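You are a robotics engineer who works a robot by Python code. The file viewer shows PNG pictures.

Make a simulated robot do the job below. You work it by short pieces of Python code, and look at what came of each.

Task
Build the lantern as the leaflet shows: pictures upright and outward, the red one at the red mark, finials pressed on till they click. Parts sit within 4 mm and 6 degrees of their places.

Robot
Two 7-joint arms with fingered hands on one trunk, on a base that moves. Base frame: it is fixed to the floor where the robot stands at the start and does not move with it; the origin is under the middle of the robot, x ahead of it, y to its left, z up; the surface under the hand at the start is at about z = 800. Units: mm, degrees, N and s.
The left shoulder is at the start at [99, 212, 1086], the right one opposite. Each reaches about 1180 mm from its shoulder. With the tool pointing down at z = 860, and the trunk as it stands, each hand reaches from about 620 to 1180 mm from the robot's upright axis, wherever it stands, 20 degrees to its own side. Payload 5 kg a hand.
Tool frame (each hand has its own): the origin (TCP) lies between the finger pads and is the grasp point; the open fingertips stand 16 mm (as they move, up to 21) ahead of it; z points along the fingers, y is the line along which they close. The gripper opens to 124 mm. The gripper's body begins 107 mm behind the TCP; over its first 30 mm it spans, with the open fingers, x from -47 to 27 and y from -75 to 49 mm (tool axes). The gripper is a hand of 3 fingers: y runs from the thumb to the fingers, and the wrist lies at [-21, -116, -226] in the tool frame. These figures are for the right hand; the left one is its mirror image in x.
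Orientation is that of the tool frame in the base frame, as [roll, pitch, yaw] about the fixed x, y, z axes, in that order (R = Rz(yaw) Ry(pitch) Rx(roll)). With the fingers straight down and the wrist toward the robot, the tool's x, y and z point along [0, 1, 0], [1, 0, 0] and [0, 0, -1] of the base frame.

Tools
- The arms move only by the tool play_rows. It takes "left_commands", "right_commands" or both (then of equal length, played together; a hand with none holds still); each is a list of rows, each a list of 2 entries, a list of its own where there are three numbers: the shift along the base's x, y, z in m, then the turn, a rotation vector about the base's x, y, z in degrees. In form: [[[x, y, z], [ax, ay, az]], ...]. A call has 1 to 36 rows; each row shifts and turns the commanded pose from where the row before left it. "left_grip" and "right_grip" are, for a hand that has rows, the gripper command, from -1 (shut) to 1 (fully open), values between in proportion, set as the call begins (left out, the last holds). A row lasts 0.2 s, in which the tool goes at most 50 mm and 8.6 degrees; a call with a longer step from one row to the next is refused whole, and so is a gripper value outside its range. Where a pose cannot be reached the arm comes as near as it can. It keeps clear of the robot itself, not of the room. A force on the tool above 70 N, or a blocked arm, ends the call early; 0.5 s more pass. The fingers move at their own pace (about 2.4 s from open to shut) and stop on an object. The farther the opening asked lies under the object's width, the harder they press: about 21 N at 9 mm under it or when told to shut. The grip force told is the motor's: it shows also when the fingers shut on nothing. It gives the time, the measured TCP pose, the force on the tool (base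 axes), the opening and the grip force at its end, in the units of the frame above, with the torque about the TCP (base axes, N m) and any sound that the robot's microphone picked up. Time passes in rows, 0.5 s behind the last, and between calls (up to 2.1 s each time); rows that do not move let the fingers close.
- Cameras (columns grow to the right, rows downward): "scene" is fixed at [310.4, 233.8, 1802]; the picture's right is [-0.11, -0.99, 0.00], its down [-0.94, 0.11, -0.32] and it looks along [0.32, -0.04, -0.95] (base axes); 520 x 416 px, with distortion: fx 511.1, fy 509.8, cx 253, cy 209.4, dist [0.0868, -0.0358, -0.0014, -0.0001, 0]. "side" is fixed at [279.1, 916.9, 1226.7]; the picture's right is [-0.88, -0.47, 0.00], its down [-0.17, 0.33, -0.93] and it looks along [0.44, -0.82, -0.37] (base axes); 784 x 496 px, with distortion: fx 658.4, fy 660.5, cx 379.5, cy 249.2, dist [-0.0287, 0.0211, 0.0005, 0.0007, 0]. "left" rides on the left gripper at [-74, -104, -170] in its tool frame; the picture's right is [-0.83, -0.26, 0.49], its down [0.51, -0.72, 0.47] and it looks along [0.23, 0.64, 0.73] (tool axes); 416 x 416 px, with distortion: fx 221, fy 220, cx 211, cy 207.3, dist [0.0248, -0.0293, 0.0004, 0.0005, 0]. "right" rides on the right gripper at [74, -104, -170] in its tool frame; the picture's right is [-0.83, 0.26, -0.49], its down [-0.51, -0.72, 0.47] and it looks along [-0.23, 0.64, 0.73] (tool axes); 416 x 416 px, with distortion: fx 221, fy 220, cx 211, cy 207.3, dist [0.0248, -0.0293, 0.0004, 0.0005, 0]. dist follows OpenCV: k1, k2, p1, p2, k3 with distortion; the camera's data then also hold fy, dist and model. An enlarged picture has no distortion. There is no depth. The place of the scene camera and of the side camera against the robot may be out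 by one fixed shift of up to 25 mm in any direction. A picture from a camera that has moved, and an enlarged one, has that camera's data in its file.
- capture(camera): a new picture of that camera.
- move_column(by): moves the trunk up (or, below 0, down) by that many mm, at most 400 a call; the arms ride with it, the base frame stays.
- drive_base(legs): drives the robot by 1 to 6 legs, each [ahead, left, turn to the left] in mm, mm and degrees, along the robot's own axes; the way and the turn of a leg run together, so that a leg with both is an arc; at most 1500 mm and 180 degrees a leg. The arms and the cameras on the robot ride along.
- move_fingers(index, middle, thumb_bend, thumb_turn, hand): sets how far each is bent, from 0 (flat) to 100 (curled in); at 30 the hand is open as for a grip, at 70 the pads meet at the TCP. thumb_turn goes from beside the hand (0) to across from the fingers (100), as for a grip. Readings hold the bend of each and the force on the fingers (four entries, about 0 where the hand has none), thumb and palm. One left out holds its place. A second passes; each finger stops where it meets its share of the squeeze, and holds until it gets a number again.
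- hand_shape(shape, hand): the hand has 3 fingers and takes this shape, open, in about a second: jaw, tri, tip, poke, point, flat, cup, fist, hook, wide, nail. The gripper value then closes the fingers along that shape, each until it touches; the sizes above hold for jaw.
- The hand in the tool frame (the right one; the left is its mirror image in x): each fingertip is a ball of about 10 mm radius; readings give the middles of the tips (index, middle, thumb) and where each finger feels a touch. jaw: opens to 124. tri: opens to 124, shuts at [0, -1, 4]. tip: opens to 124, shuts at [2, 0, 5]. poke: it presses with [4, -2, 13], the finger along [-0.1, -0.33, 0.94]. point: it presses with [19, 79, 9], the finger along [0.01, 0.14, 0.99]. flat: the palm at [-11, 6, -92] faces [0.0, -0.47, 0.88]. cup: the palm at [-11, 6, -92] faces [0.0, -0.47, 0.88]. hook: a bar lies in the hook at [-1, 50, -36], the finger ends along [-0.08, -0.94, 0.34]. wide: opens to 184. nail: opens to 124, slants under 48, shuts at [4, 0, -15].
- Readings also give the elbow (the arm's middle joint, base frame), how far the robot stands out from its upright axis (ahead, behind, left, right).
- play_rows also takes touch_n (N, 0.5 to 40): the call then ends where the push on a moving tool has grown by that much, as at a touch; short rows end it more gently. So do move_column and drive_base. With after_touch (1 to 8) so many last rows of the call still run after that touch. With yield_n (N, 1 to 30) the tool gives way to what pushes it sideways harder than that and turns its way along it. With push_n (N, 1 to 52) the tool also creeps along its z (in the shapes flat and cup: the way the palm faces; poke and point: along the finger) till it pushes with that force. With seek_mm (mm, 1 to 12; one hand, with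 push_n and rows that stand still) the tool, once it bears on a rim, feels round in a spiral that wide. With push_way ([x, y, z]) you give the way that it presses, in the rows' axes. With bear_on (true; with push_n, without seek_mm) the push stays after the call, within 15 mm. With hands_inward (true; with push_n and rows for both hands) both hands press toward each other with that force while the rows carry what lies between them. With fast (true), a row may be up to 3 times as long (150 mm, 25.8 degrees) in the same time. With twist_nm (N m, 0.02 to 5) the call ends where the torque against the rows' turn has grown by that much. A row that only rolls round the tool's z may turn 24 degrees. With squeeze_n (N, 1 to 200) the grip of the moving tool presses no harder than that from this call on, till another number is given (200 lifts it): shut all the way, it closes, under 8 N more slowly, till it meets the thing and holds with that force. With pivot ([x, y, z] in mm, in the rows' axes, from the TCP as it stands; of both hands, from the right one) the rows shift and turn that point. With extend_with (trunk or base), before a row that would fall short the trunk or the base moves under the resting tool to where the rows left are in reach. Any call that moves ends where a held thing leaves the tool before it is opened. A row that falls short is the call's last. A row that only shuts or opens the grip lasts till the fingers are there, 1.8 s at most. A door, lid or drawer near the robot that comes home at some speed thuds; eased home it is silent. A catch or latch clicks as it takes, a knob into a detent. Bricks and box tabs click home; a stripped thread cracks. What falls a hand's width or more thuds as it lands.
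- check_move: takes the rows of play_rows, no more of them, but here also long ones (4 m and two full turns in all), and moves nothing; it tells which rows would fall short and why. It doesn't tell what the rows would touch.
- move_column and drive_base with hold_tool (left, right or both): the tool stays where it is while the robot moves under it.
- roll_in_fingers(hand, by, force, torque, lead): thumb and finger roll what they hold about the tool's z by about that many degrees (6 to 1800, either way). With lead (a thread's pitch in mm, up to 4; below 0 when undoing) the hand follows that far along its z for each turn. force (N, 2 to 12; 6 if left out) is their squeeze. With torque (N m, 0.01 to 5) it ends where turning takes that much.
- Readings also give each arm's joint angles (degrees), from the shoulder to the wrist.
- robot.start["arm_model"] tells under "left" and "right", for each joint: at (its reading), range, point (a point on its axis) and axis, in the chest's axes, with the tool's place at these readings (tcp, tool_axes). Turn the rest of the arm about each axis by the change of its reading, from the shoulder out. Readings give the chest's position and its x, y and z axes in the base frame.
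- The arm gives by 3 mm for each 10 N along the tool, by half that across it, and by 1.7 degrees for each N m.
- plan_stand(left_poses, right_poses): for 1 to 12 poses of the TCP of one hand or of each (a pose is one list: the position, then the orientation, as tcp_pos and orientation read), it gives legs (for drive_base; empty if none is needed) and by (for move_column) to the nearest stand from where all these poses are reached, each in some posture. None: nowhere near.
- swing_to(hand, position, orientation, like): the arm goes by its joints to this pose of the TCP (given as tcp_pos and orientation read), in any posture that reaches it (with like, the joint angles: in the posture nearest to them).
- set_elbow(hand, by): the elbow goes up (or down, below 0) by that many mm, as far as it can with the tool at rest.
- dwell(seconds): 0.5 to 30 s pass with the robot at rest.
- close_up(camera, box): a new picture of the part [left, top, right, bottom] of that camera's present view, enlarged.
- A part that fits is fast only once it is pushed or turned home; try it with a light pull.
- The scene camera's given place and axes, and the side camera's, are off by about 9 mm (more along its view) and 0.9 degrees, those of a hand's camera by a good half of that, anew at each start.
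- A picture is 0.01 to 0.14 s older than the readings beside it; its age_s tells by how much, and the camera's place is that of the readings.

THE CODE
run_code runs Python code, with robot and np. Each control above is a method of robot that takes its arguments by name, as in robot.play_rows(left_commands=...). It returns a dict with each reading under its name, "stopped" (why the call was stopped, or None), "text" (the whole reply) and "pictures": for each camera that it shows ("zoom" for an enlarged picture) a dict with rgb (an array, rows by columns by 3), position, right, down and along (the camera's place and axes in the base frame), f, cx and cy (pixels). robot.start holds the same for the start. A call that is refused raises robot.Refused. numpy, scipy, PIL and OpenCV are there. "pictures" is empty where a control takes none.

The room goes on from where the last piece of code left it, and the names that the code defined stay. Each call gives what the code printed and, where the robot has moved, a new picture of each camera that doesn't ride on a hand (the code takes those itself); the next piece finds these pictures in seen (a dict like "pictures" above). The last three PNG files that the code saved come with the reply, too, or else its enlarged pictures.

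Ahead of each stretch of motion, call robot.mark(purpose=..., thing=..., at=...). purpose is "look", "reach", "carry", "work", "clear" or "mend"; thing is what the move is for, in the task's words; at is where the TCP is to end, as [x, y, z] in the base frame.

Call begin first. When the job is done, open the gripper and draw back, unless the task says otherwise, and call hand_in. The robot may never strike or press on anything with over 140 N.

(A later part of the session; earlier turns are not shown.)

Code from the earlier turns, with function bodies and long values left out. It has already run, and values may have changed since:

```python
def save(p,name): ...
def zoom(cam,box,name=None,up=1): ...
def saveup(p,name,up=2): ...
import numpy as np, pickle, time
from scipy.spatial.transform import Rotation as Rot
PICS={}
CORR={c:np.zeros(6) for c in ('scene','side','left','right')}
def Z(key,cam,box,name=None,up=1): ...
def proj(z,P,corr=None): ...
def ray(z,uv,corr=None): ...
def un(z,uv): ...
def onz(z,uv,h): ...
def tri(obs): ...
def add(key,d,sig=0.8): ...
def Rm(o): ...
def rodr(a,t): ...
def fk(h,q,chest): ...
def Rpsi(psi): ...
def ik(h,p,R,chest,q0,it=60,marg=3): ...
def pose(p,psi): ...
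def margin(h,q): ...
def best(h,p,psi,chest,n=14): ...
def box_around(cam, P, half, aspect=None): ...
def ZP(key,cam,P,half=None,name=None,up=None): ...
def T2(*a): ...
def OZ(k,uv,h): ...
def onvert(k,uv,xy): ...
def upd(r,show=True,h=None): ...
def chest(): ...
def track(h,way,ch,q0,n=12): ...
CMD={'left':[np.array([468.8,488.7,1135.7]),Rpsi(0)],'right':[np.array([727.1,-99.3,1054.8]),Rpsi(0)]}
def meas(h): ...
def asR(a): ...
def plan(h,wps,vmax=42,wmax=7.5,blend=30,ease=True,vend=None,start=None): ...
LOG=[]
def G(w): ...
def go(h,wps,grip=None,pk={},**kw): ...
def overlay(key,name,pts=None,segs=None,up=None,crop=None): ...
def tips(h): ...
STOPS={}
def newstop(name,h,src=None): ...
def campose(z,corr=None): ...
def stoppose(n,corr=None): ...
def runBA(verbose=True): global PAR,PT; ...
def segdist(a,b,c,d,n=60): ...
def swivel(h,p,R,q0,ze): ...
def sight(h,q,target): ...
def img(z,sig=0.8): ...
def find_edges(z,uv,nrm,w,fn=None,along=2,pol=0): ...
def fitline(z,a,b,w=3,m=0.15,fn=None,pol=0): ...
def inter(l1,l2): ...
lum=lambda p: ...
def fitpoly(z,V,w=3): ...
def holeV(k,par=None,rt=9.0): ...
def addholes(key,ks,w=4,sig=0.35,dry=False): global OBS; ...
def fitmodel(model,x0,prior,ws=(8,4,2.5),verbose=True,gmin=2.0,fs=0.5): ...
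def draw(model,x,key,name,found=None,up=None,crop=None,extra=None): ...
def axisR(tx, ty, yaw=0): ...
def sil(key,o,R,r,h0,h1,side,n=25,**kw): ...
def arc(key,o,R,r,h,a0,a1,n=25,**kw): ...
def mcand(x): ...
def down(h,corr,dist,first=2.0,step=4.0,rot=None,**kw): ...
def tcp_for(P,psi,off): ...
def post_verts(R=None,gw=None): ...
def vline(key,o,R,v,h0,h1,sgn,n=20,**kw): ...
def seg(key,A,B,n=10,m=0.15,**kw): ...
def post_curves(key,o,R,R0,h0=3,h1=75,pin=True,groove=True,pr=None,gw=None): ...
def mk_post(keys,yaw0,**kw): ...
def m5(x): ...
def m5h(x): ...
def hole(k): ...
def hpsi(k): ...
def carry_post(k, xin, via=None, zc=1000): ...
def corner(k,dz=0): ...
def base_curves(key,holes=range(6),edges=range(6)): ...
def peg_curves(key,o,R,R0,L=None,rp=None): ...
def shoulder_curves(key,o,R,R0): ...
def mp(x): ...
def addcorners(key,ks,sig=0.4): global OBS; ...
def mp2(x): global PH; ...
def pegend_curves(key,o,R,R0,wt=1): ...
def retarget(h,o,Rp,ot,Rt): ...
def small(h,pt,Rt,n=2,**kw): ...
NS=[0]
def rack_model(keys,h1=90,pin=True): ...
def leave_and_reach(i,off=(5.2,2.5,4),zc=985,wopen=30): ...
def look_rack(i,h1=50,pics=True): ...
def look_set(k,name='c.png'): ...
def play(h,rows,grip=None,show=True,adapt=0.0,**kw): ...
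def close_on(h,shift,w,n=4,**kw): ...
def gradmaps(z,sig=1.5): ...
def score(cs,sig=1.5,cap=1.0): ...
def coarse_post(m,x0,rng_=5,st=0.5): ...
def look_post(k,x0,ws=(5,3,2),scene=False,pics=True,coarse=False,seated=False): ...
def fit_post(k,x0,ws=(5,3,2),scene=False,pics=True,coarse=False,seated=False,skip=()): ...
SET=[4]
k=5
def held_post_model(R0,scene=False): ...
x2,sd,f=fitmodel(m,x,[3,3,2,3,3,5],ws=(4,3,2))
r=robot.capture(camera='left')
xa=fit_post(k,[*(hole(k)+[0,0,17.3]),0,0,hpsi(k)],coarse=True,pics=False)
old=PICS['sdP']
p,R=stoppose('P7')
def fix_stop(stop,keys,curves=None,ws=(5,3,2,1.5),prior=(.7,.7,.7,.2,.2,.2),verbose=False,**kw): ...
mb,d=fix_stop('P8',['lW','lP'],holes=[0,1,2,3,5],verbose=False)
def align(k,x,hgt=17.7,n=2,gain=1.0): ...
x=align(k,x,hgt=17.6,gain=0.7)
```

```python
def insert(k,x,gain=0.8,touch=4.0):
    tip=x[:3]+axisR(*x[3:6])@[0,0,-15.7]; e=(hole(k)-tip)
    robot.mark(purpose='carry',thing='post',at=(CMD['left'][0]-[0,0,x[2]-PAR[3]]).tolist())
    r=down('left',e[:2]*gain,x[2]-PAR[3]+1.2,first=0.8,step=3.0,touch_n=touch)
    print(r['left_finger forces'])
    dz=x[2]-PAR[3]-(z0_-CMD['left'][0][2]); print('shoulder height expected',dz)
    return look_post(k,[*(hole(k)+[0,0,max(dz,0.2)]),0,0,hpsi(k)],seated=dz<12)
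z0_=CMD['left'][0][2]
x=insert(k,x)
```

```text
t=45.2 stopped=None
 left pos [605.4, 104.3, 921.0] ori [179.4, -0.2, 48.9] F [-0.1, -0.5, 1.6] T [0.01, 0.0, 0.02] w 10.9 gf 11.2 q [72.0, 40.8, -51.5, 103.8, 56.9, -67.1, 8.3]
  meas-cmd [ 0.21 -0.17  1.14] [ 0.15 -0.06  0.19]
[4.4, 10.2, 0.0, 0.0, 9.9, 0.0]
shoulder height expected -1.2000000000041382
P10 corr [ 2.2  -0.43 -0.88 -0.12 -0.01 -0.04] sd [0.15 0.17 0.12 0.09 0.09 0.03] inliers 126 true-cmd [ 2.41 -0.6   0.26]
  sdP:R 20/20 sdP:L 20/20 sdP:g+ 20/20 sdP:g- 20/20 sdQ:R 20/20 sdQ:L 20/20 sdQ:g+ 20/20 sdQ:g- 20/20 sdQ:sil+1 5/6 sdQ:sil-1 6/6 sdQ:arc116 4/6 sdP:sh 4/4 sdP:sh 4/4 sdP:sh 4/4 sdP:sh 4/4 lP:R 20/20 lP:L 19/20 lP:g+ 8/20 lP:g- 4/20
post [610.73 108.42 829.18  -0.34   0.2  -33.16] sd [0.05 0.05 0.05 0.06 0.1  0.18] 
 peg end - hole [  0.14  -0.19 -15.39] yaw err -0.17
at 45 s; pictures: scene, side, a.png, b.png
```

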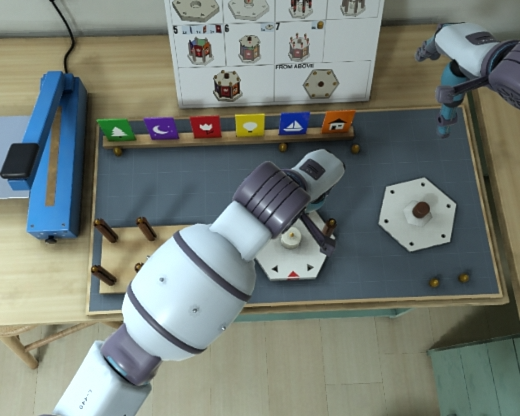

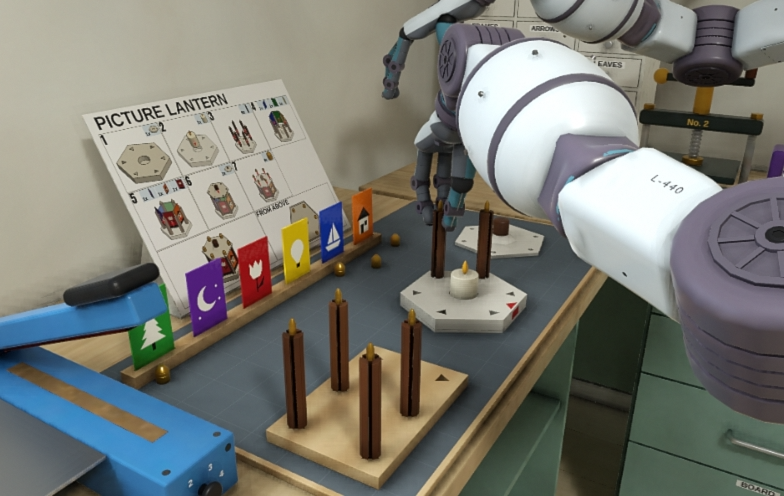

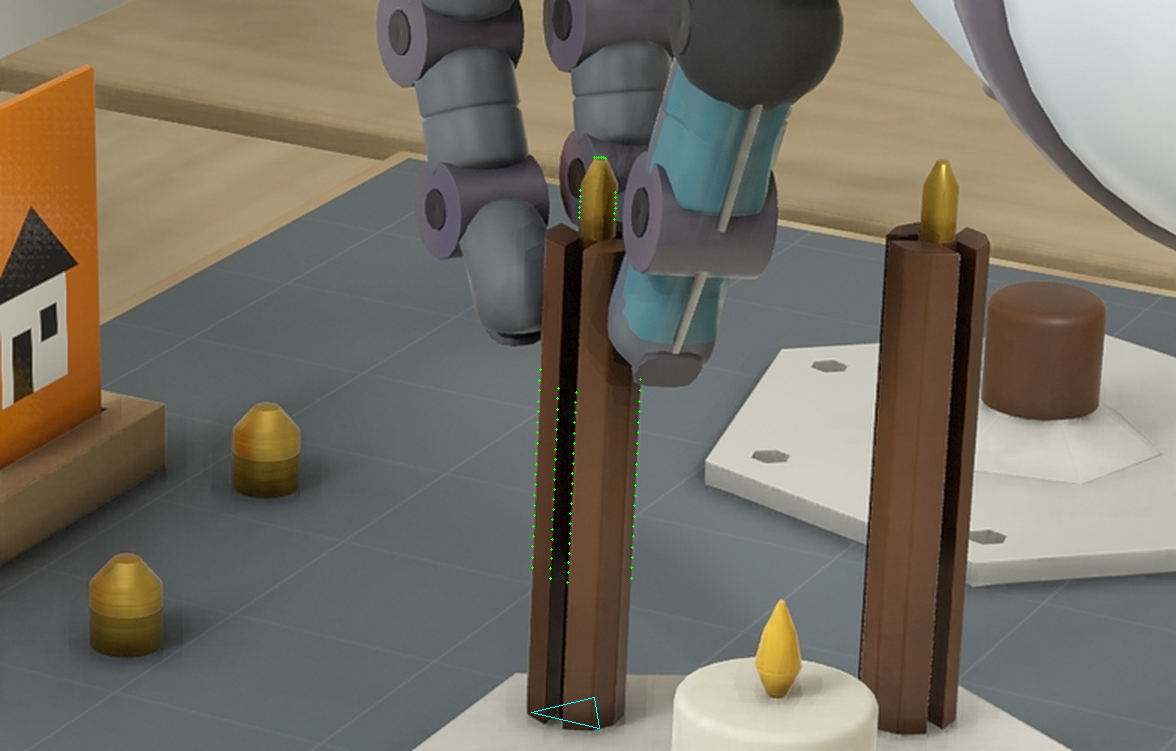

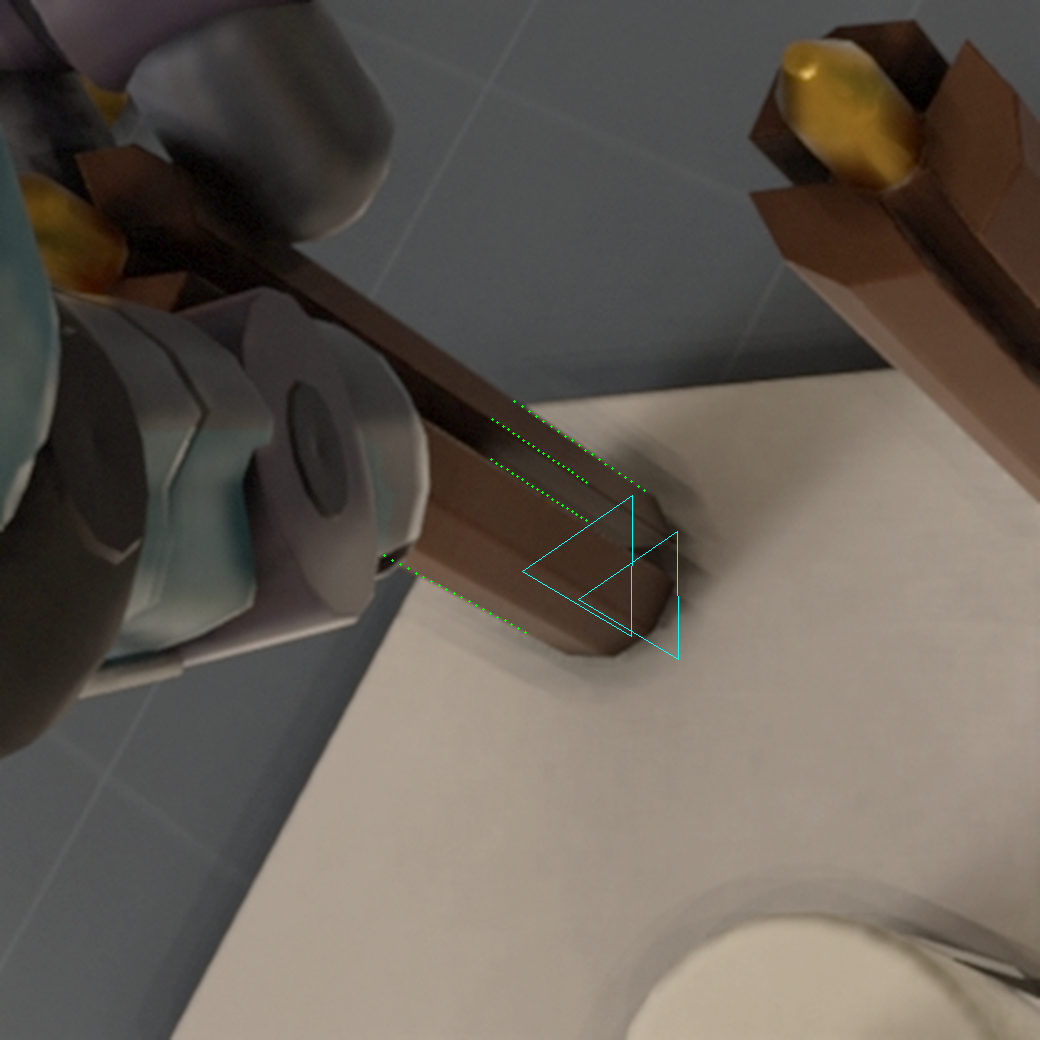

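```python
SET.append(5)
runBA(False); print(CORR['left'],STOPS['P8']['d'],PAR[:6],PT['pt4'])
def look_post(k,x0,ws=(5,3,2),scene=False,pics=True,coarse=False,seated=False):
    NS[0]+=1; s=newstop('P%d'%(NS[0]+1),'left'); o=np.array([*hole(k)[:2],x0[2]])
    ZP('sdP','side',o+[0,0,12],half=65); ZP('sdQ','side',o+[0,0,57],half=82)
    ZP('lP','left',o+[0,0,-3],half=45); ZP('lW','left',[*PAR[:2],PAR[3]],half=85); PICS['lP']['stop']=PICS['lW']['stop']=s
    if scene: ZP('scP','scene',hole(k))
    fix_stop(s,['lW','lP'],holes=[j for j in range(6) if j not in SET and j!=k])
    return fit_post(k,x0,ws,scene,pics,coarse,seated)
def carry_post(k,xin,zc=985,hgt=28,dyaw=0):
    p,R=CMD['left']; Rp=axisR(*xin[3:6]); o=R.T@(np.array(xin[:3])-p); Rrel=R.T@Rp
    Rt=axisR(0,0,hpsi(k)+dyaw)@Rrel.T; pt=hole(k)+np.array([0,0,hgt])-Rt@o
    robot.mark(purpose='carry',thing='post',at=(pt-[0,0,hgt]).tolist())
    w=[(p+[0,0,zc-p[2]-15],R),([pt[0],pt[1],zc],Rt),(pt,Rt)]
    return go('left',w,pk=dict(blend=22))
g=leave_and_reach(4,off=(5.2,1.8,4))
xr=look_rack(4); look_set(5)
```

```text
[ 2.1   1.48 -5.5  -0.22 -0.24 -0.17] [ 0.55  0.31 -0.72 -0.01 -0.02 -0.  ] [554.52 145.19  -3.02 829.21  88.22  66.12] [504.18 423.2  941.94]
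t=50.0 stopped=None
 left pos [500.8, 418.7, 918.3] ori [179.9, 0.1, 87.1] F [0.4, 0.3, 0.6] T [-0.01, 0.03, -0.03] w 32.2 gf 0.1 q [52.7, 77.1, -41.0, 117.4, 52.1, -55.6, 40.5]
  meas-cmd [-1.31  0.6   0.3 ] [-0.11 -0.09  0.11]
[[-7.7, 23.7, 3.8], [16.5, 24.8, 5.3], [-0.3, -26.2, 3.0]]
post [504.5  422.69 825.2    0.     0.05  -3.39] grip point in tool [4.26 3.49 4.1 ]
set post 5 [ 0.41 -0.53 -0.8 ] [-0.05  0.14] yaw err 0.3
at 50 s; pictures: scene, side, a.png, b.png, c.png
```

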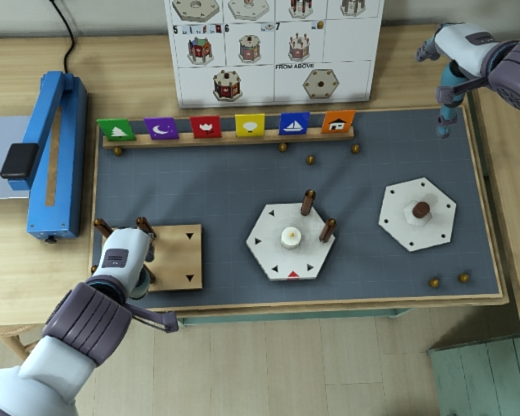

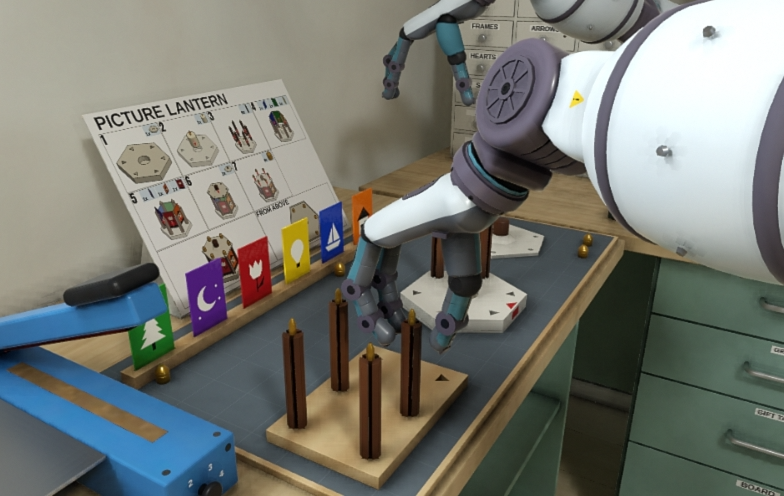

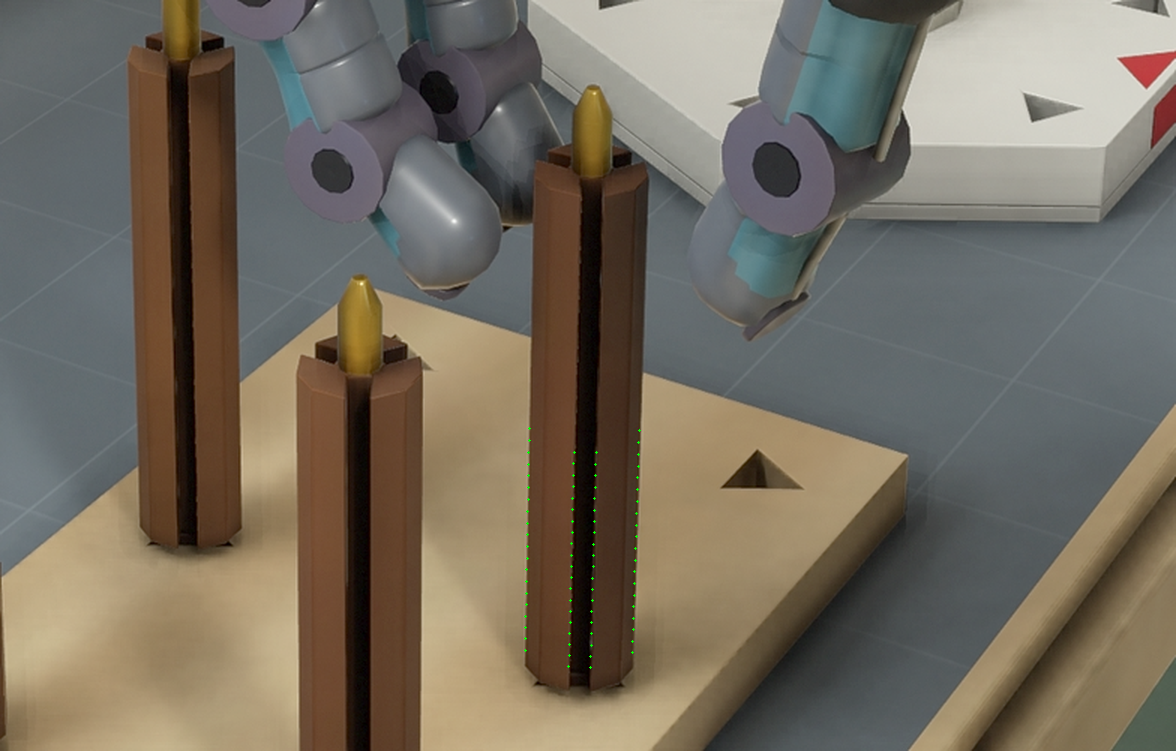

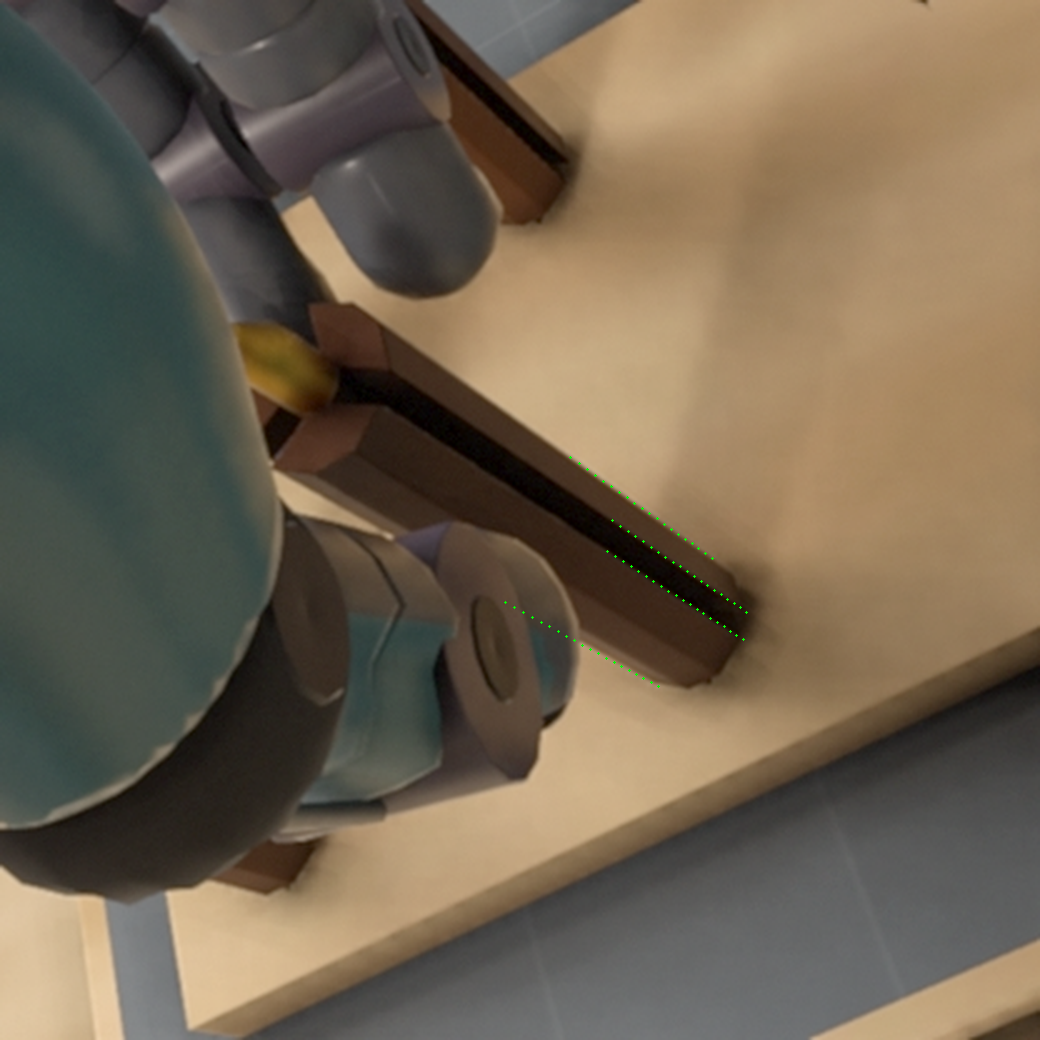

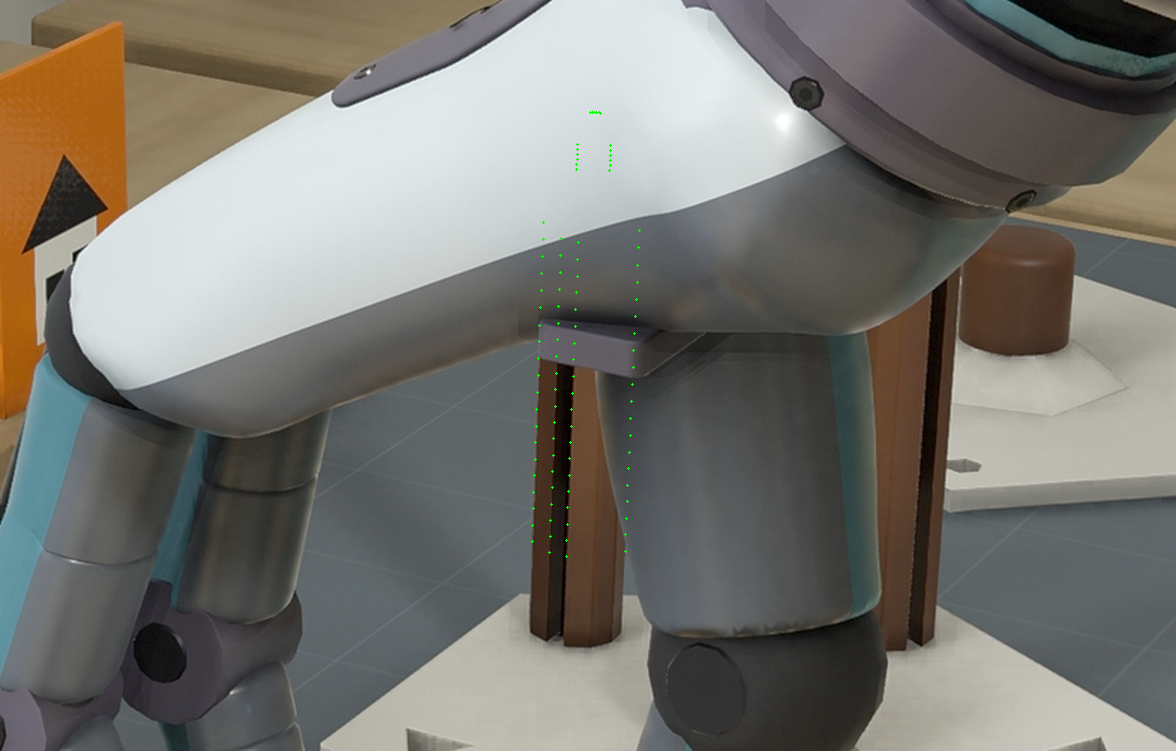

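```python
r=close_on('left',[1.5,-0.7,0],4,n=5)
xr=look_rack(4,pics=False)
assert min(r['left_finger forces'][0],r['left_finger forces'][1],r['left_finger forces'][4])>1.5
k=3
r=carry_post(k,xr,dyaw=-2); print(r['left_finger forces'])
x=look_post(k,[*(hole(k)+[0,0,28]),0,0,hpsi(k)],coarse=True,ws=(8,5,3,2))
addholes('sd_base',[0,2,3,4,5],2,dry=True)
```

```text
t=51.6 stopped=None
 left pos [502.4, 418.3, 916.9] ori [180.0, 0.0, 87.0] F [0.7, 0.0, 0.1] T [0.0, -0.05, -0.03] w 13.2 gf 14.5 q [52.8, 76.7, -41.0, 117.2, 52.0, -55.8, 40.3]
  meas-cmd [-1.21  0.9  -1.1 ] [-0.   -0.    0.01]
[[-8.3, 11.4, 4.2], [15.4, 14.5, 5.3], [-1.3, -17.0, 2.6]] [4.9, 7.5, 0.0, 0.1, 10.8, 0.0] [[-2.4, 6.6, 4.0], [12.7, 7.6, 5.6], [2.4, -9.7, 2.9]]
post [503.52 424.44 825.2   -0.47  -0.42   0.05] grip point in tool [5.49 0.1  2.71]
t=54.5 stopped=None
 left pos [492.3, 108.7, 949.8] ori [-179.5, 0.8, 52.0] F [-0.6, 0.6, 0.3] T [-0.02, -0.02, -0.04] w 10.0 gf 10.1 q [67.8, 48.4, -50.0, 122.1, 54.2, -72.7, 22.2]
  meas-cmd [-0.34 -0.81 -0.25] [-0.25  0.26  0.08]
[4.4, 9.1, 0.1, 0.1, 9.4, 0.0]
P13 corr [ 1.16 -1.91 -0.32 -0.19  0.19  0.06] sd [0.19 0.21 0.23 0.09 0.11 0.05] inliers 126 true-cmd [ 0.82 -2.72 -0.57]
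coarse [491.71 112.09 857.35   2.5    2.   -33.02]
  sdP:R 20/20 sdP:L 20/20 sdP:g+ 20/20 sdP:g- 20/20 sdQ:R 20/20 sdQ:L 20/20 sdQ:g+ 20/20 sdQ:g- 20/20 sdQ:sil+1 6/6 sdQ:sil-1 6/6 sdQ:arc116 6/6 sdP:sh 4/4 sdP:sh 2/4 sdP:sh 4/4 lP:R 0/20 lP:L 20/20 sdP:pR 6/6 sdP:pL 6/6 lP:end 8/10 sdP:end 10/10 lP:g+ 20/20 lP:g- 20/20
post [492.78 113.3  857.32   1.79  -0.12 -27.24] sd [0.03 0.05 0.05 0.04 0.09 0.15] 
 peg end - hole [-3.31 -1.86 12.42] yaw err 5.78
sd_base 0 off [ 0.05 -0.01] r [8.87 8.74 8.69]
sd_base 2 off [-0.02 -0.05] r [8.78 8.75 8.87]
sd_base 3 off [ 0.01 -0.06] r [8.87 8.77 8.75]
sd_base 4 off [-0.04  0.06] r [8.65 8.89 8.65]
sd_base 5 off [0.05 0.  ] r [8.76 8.71 8.84]
at 54 s; pictures: scene, side, a.png, b.png
```

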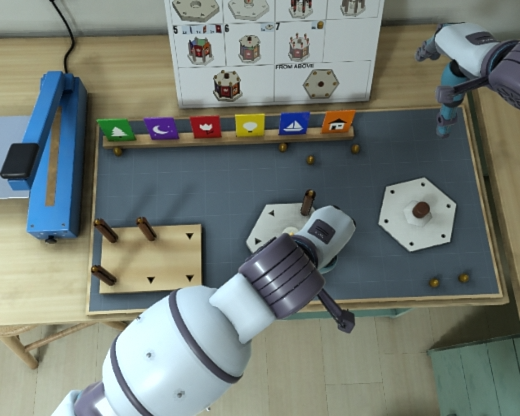

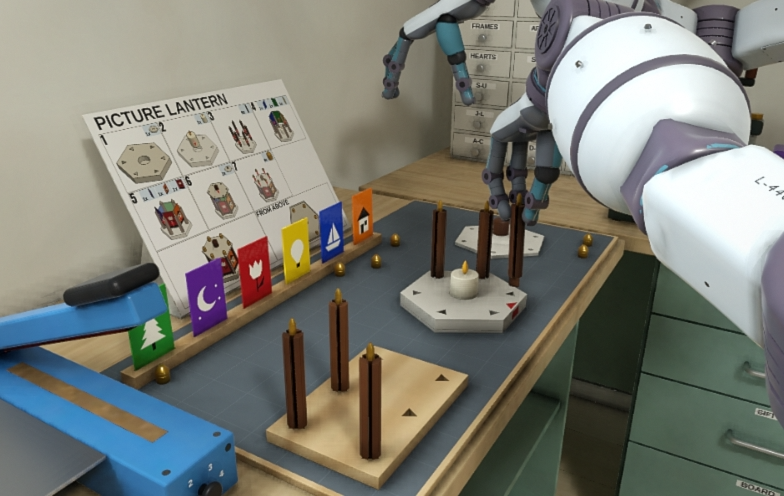

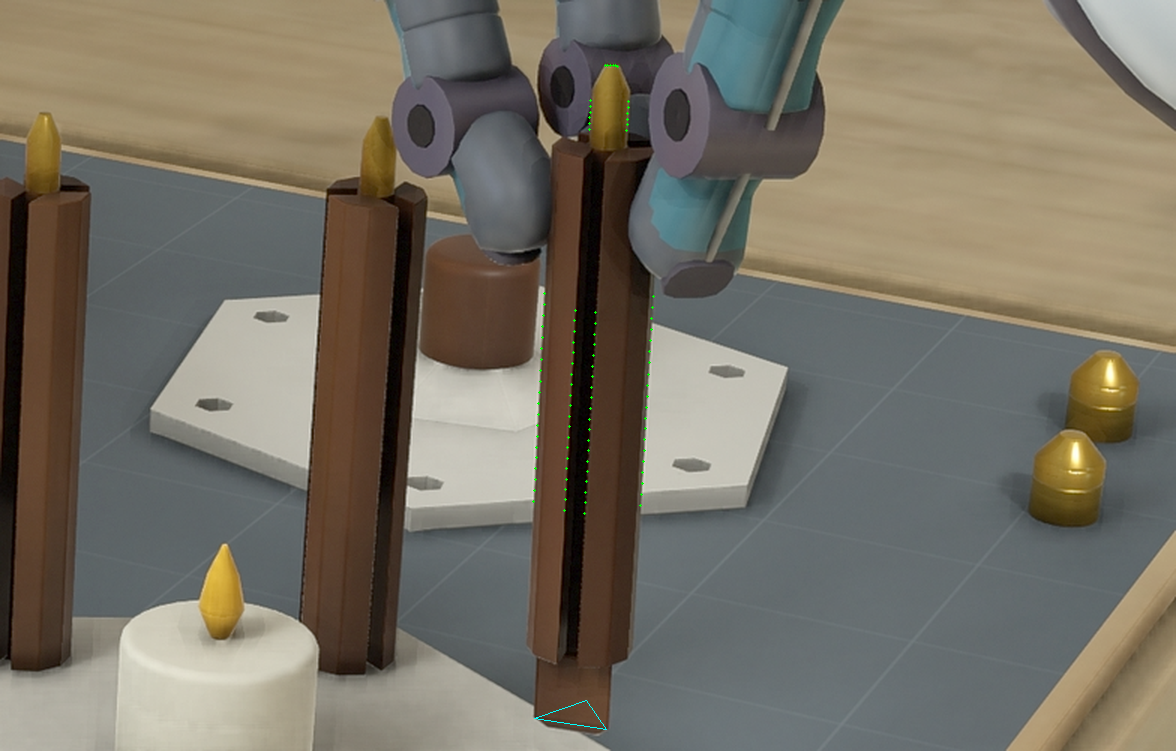

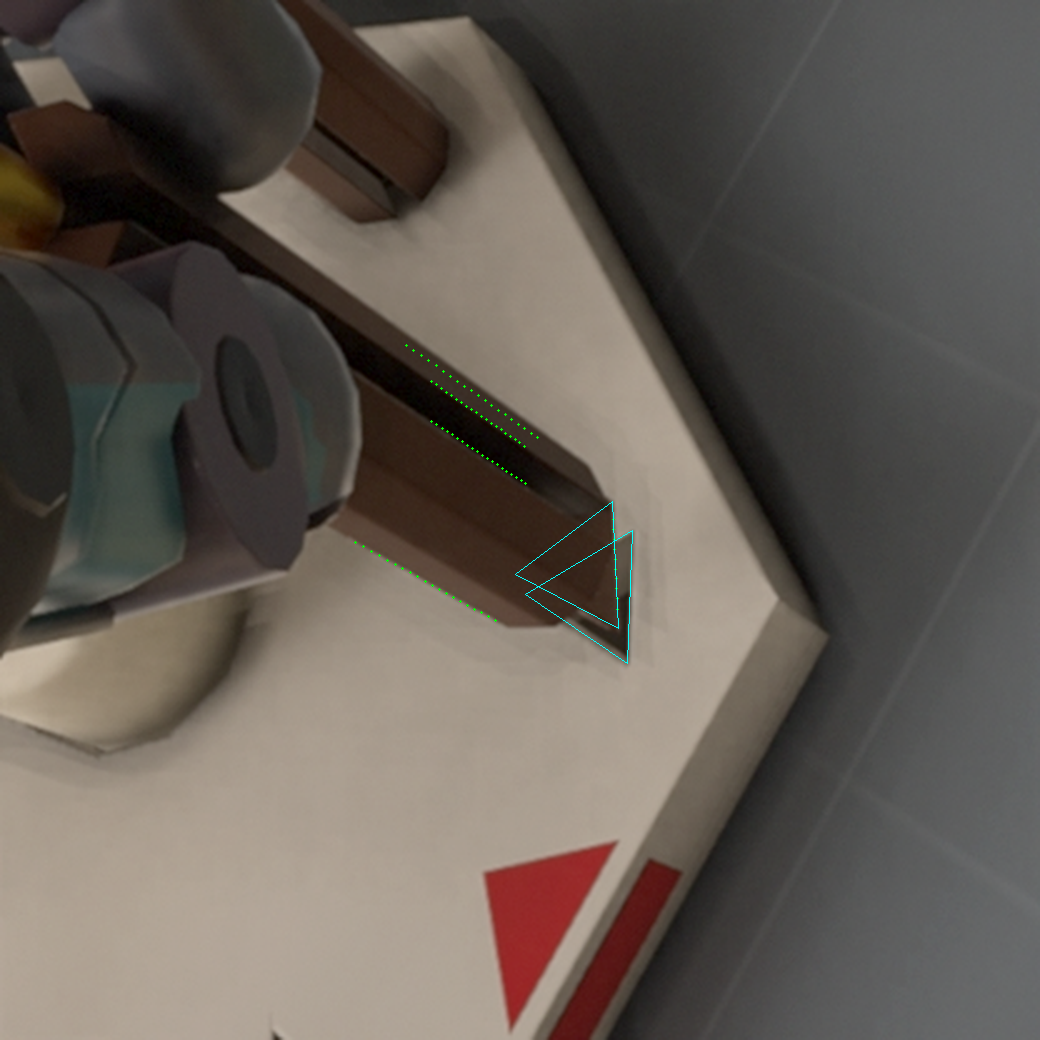

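```python
x=fit_post(k,x,ws=(4,3,2),pics=False)
def align(k,x,hgt=18,gain=1.0):
    x=np.array(x); p,R=CMD['left']
    pt,Rt=retarget('left',x[:3],axisR(*x[3:6]),hole(k)+[0,0,hgt],axisR((1-gain)*x[3],(1-gain)*x[4],hpsi(k)+(1-gain)*(x[5]-hpsi(k))))
    w=Rot.from_matrix(Rt@R.T).as_rotvec(degrees=True); d=pt-p
    rows=[[(d*[f,f,g]/1000).tolist(),(w*f).tolist()] for f,g in((.55,.2),(.45,.3),(0,.3),(0,.2))]
    c=robot.check_move(left_commands=rows)
    if not c['text'].startswith('every row is in reach'): raise RuntimeError(c['text'])
    play('left',rows); x=look_post(k,[*(hole(k)+[0,0,hgt]),0,0,hpsi(k)],coarse=True,pics=False); return fit_post(k,x,ws=(3,2))
x=align(k,x)
```

```text
sdP:R 20/20 sdP:L 20/20 sdP:g+ 20/20 sdP:g- 20/20 sdQ:R 20/20 sdQ:L 20/20 sdQ:g+ 20/20 sdQ:g- 20/20 sdQ:sil+1 6/6 sdQ:sil-1 6/6 sdQ:arc116 6/6 sdP:sh 4/4 sdP:sh 2/4 sdP:sh 4/4 lP:R 20/20 lP:L 20/20 sdP:pR 6/6 sdP:pL 6/6 lP:end 8/10 sdP:end 10/10 lP:g+ 20/20 lP:g- 20/20
post [492.78 113.32 857.31   1.8   -0.16 -27.22] sd [0.03 0.04 0.05 0.04 0.09 0.14] 
 peg end - hole [-3.31 -1.83 12.41] yaw err 5.80
t=55.8 stopped=None
 left pos [492.5, 112.1, 941.3] ori [179.2, -0.7, 46.2] F [-0.7, 0.5, -0.1] T [0.01, -0.02, 0.0] w 10.8 gf 10.4 q [66.9, 49.5, -50.3, 121.5, 56.0, -68.8, 15.3]
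  meas-cmd [0.3  0.13 1.39] [0.31 0.08 0.09]
P14 corr [ 1.43 -1.37  0.2  -0.14  0.13  0.04] sd [0.16 0.19 0.2  0.08 0.09 0.05] inliers 128 true-cmd [ 1.73 -1.25  1.59]
coarse [497.15 116.75 847.24  -1.    -1.   -33.02]
  sdP:R 20/20 sdP:L 20/20 sdP:g+ 20/20 sdP:g- 20/20 sdQ:R 20/20 sdQ:L 19/20 sdQ:g+ 20/20 sdQ:g- 20/20 sdQ:sil+1 4/6 sdQ:sil-1 6/6 sdQ:arc116 5/6 sdP:sh 4/4 sdP:sh 3/4 sdP:sh 4/4 lP:R 20/20 lP:L 20/20 sdP:pR 6/6 sdP:pL 6/6 lP:end 7/10 sdP:end 10/10 lP:g+ 20/20 lP:g- 14/20
post [496.7  116.38 847.43  -0.19  -0.51 -32.75] sd [0.03 0.05 0.05 0.05 0.1  0.15] 
 peg end - hole [1.16 1.33 2.52] yaw err 0.27
  sdP:R 20/20 sdP:L 20/20 sdP:g+ 20/20 sdP:g- 20/20 sdQ:R 20/20 sdQ:L 19/20 sdQ:g+ 20/20 sdQ:g- 20/20 sdQ:sil+1 4/6 sdQ:sil-1 6/6 sdQ:arc116 6/6 sdP:sh 4/4 sdP:sh 3/4 sdP:sh 4/4 lP:R 20/20 lP:L 20/20 sdP:pR 6/6 sdP:pL 6/6 lP:end 7/10 sdP:end 10/10 lP:g+ 20/20 lP:g- 14/20
post [496.69 116.39 847.42  -0.18  -0.52 -32.73] sd [0.03 0.05 0.05 0.05 0.1  0.15] 
 peg end - hole [1.15 1.33 2.52] yaw err 0.30
at 56 s; pictures: scene, side, a.png, b.png
```

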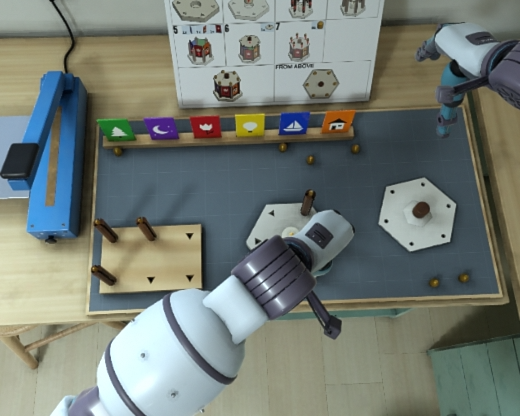

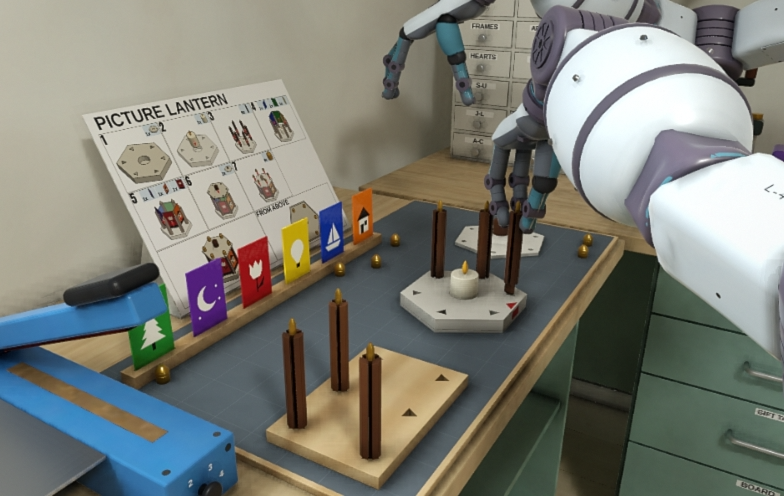

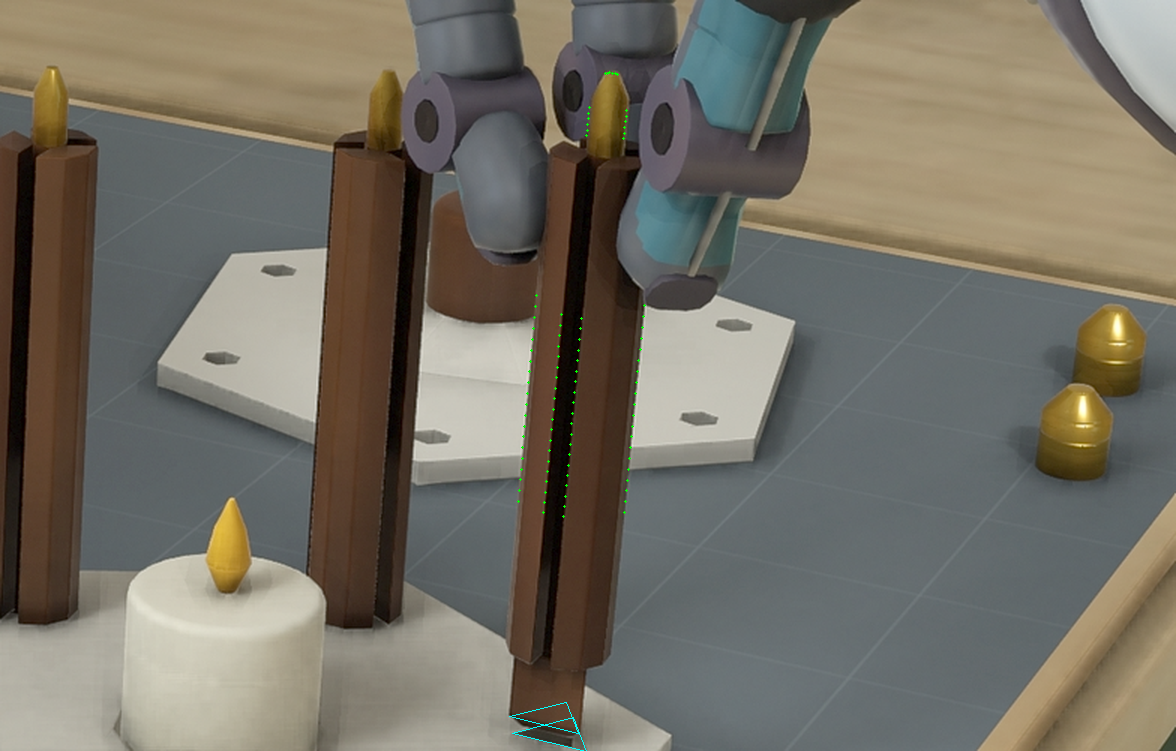

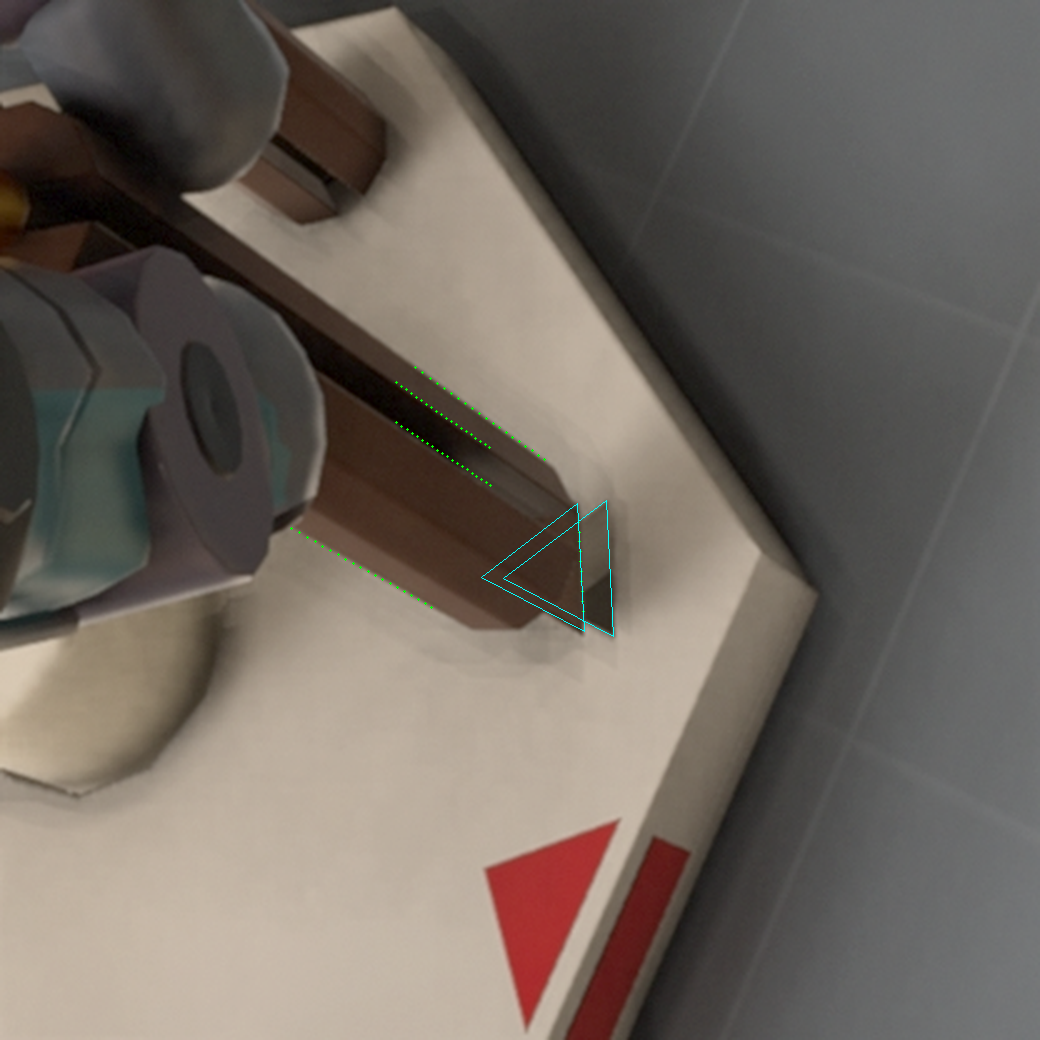

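```python
z0_=CMD['left'][0][2]
x=insert(k,x,gain=0.8)
```

```text
t=57.9 stopped=None
 left pos [491.4, 111.0, 922.4] ori [179.2, -0.7, 46.2] F [0.2, -0.3, 2.3] T [-0.02, 0.01, 0.0] w 10.9 gf 14.1 q [65.3, 49.4, -50.8, 121.0, 54.5, -67.3, 14.9]
  meas-cmd [0.12 0.09 1.9 ] [0.31 0.08 0.09]
[4.3, 10.0, 0.1, 0.0, 9.7, 0.0]
shoulder height expected -1.2000000000014097
P15 corr [ 0.62 -0.57 -0.22 -0.13  0.22  0.1 ] sd [0.18 0.23 0.25 0.13 0.1  0.05] inliers 122 true-cmd [ 0.74 -0.48  1.68]
  sdP:R 20/20 sdP:L 20/20 sdP:g+ 20/20 sdP:g- 20/20 sdQ:R 19/20 sdQ:L 15/20 sdQ:g+ 20/20 sdQ:g- 20/20 sdQ:sil+1 4/6 sdQ:sil-1 6/6 sdQ:arc116 4/6 sdP:sh 4/4 sdP:sh 4/4 sdP:sh 4/4 lP:R 20/20 lP:L 20/20 lP:g+ 20/20 lP:g- 0/20
post [495.66 114.88 829.4   -0.44  -0.14 -32.87] sd [0.04 0.05 0.06 0.05 0.11 0.15] 
 peg end - hole [  0.19  -0.28 -15.51] yaw err 0.15
at 58 s; pictures: scene, side, a.png, b.png
```

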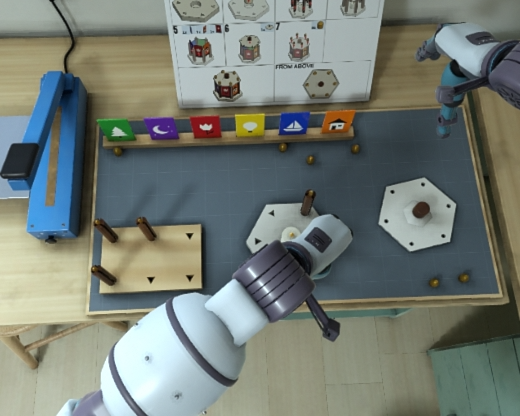

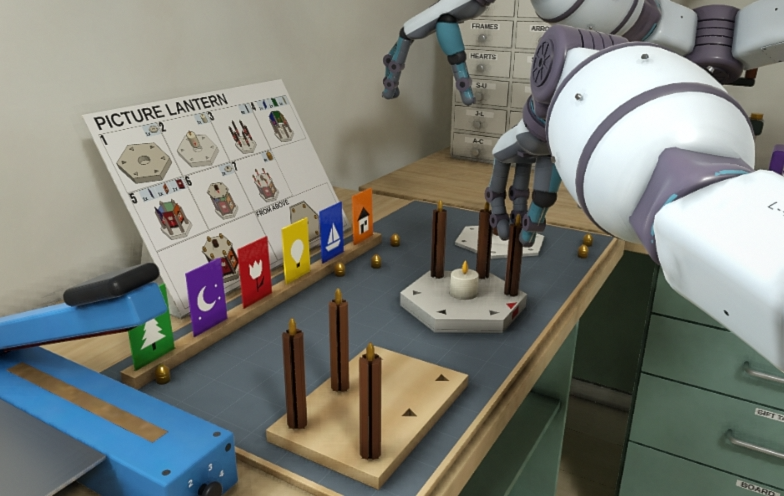

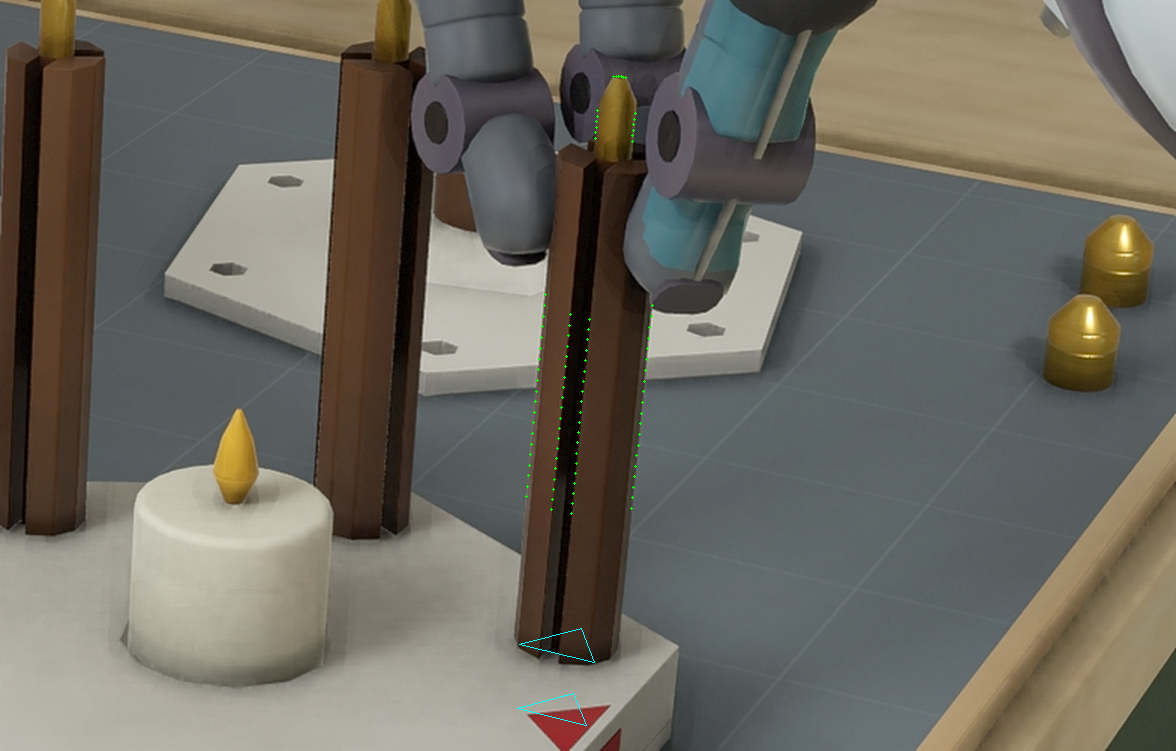

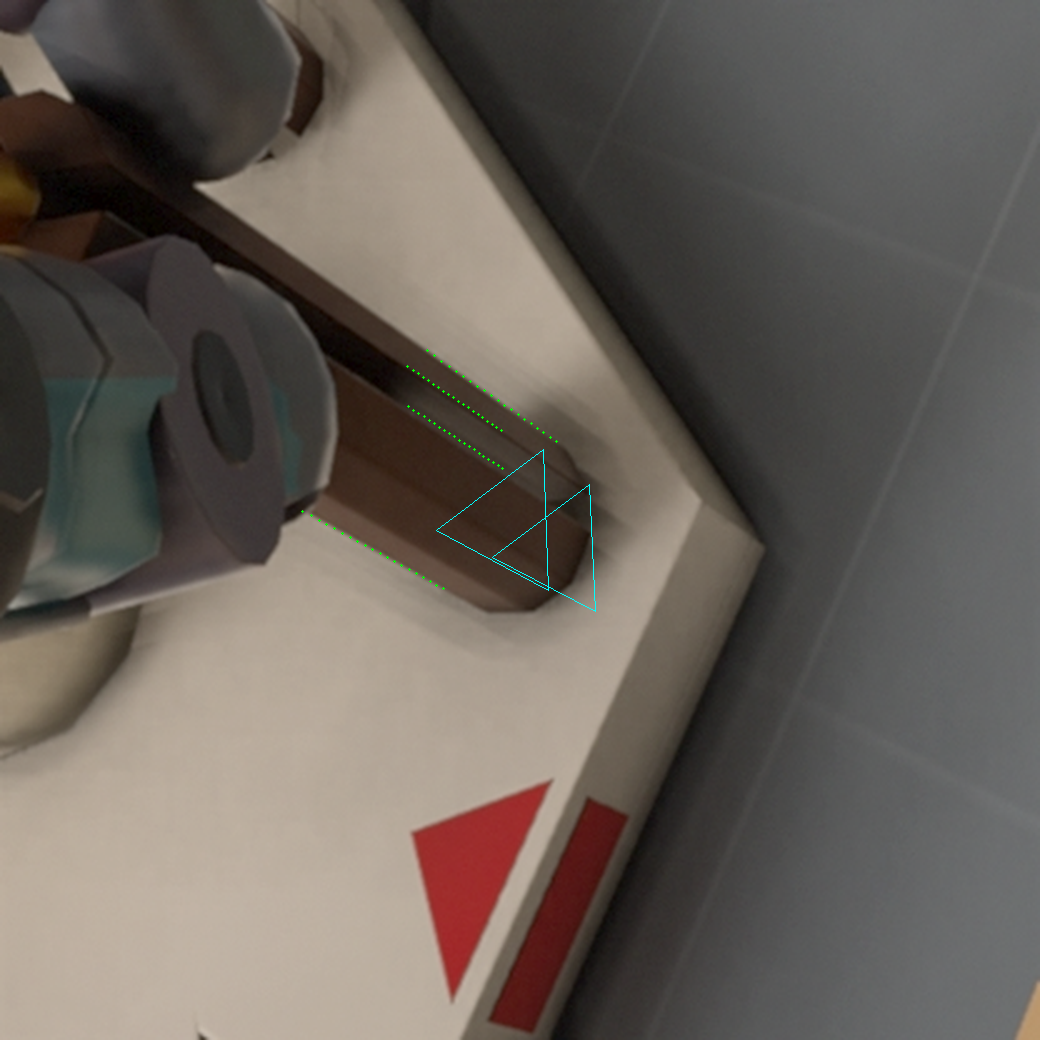

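```python
SET.append(3)
g=leave_and_reach(1,off=(5.2,1.2,4))
xr=look_rack(1); look_set(3,None)
```

```text
t=62.5 stopped=None
 left pos [587.3, 415.4, 918.8] ori [180.0, -0.1, 87.1] F [0.2, 0.3, 0.4] T [-0.04, -0.02, 0.0] w 30.4 gf 0.0 q [60.0, 65.3, -41.0, 105.4, 52.3, -61.6, 31.7]
  meas-cmd [-0.21  1.45  0.8 ] [ 0.1  -0.01  0.11]
[[-8.7, 23.6, 4.6], [15.9, 26.2, 4.8], [0.7, -26.8, 3.2]]
post [589.42 418.92 825.2    0.06  -0.1   -3.19] grip point in tool [3.47 2.04 4.61]
set post 3 [-0.05 -0.05  1.9 ] [ 0.11 -0.02] yaw err 0.6
at 63 s; pictures: scene, side, a.png, b.png
```

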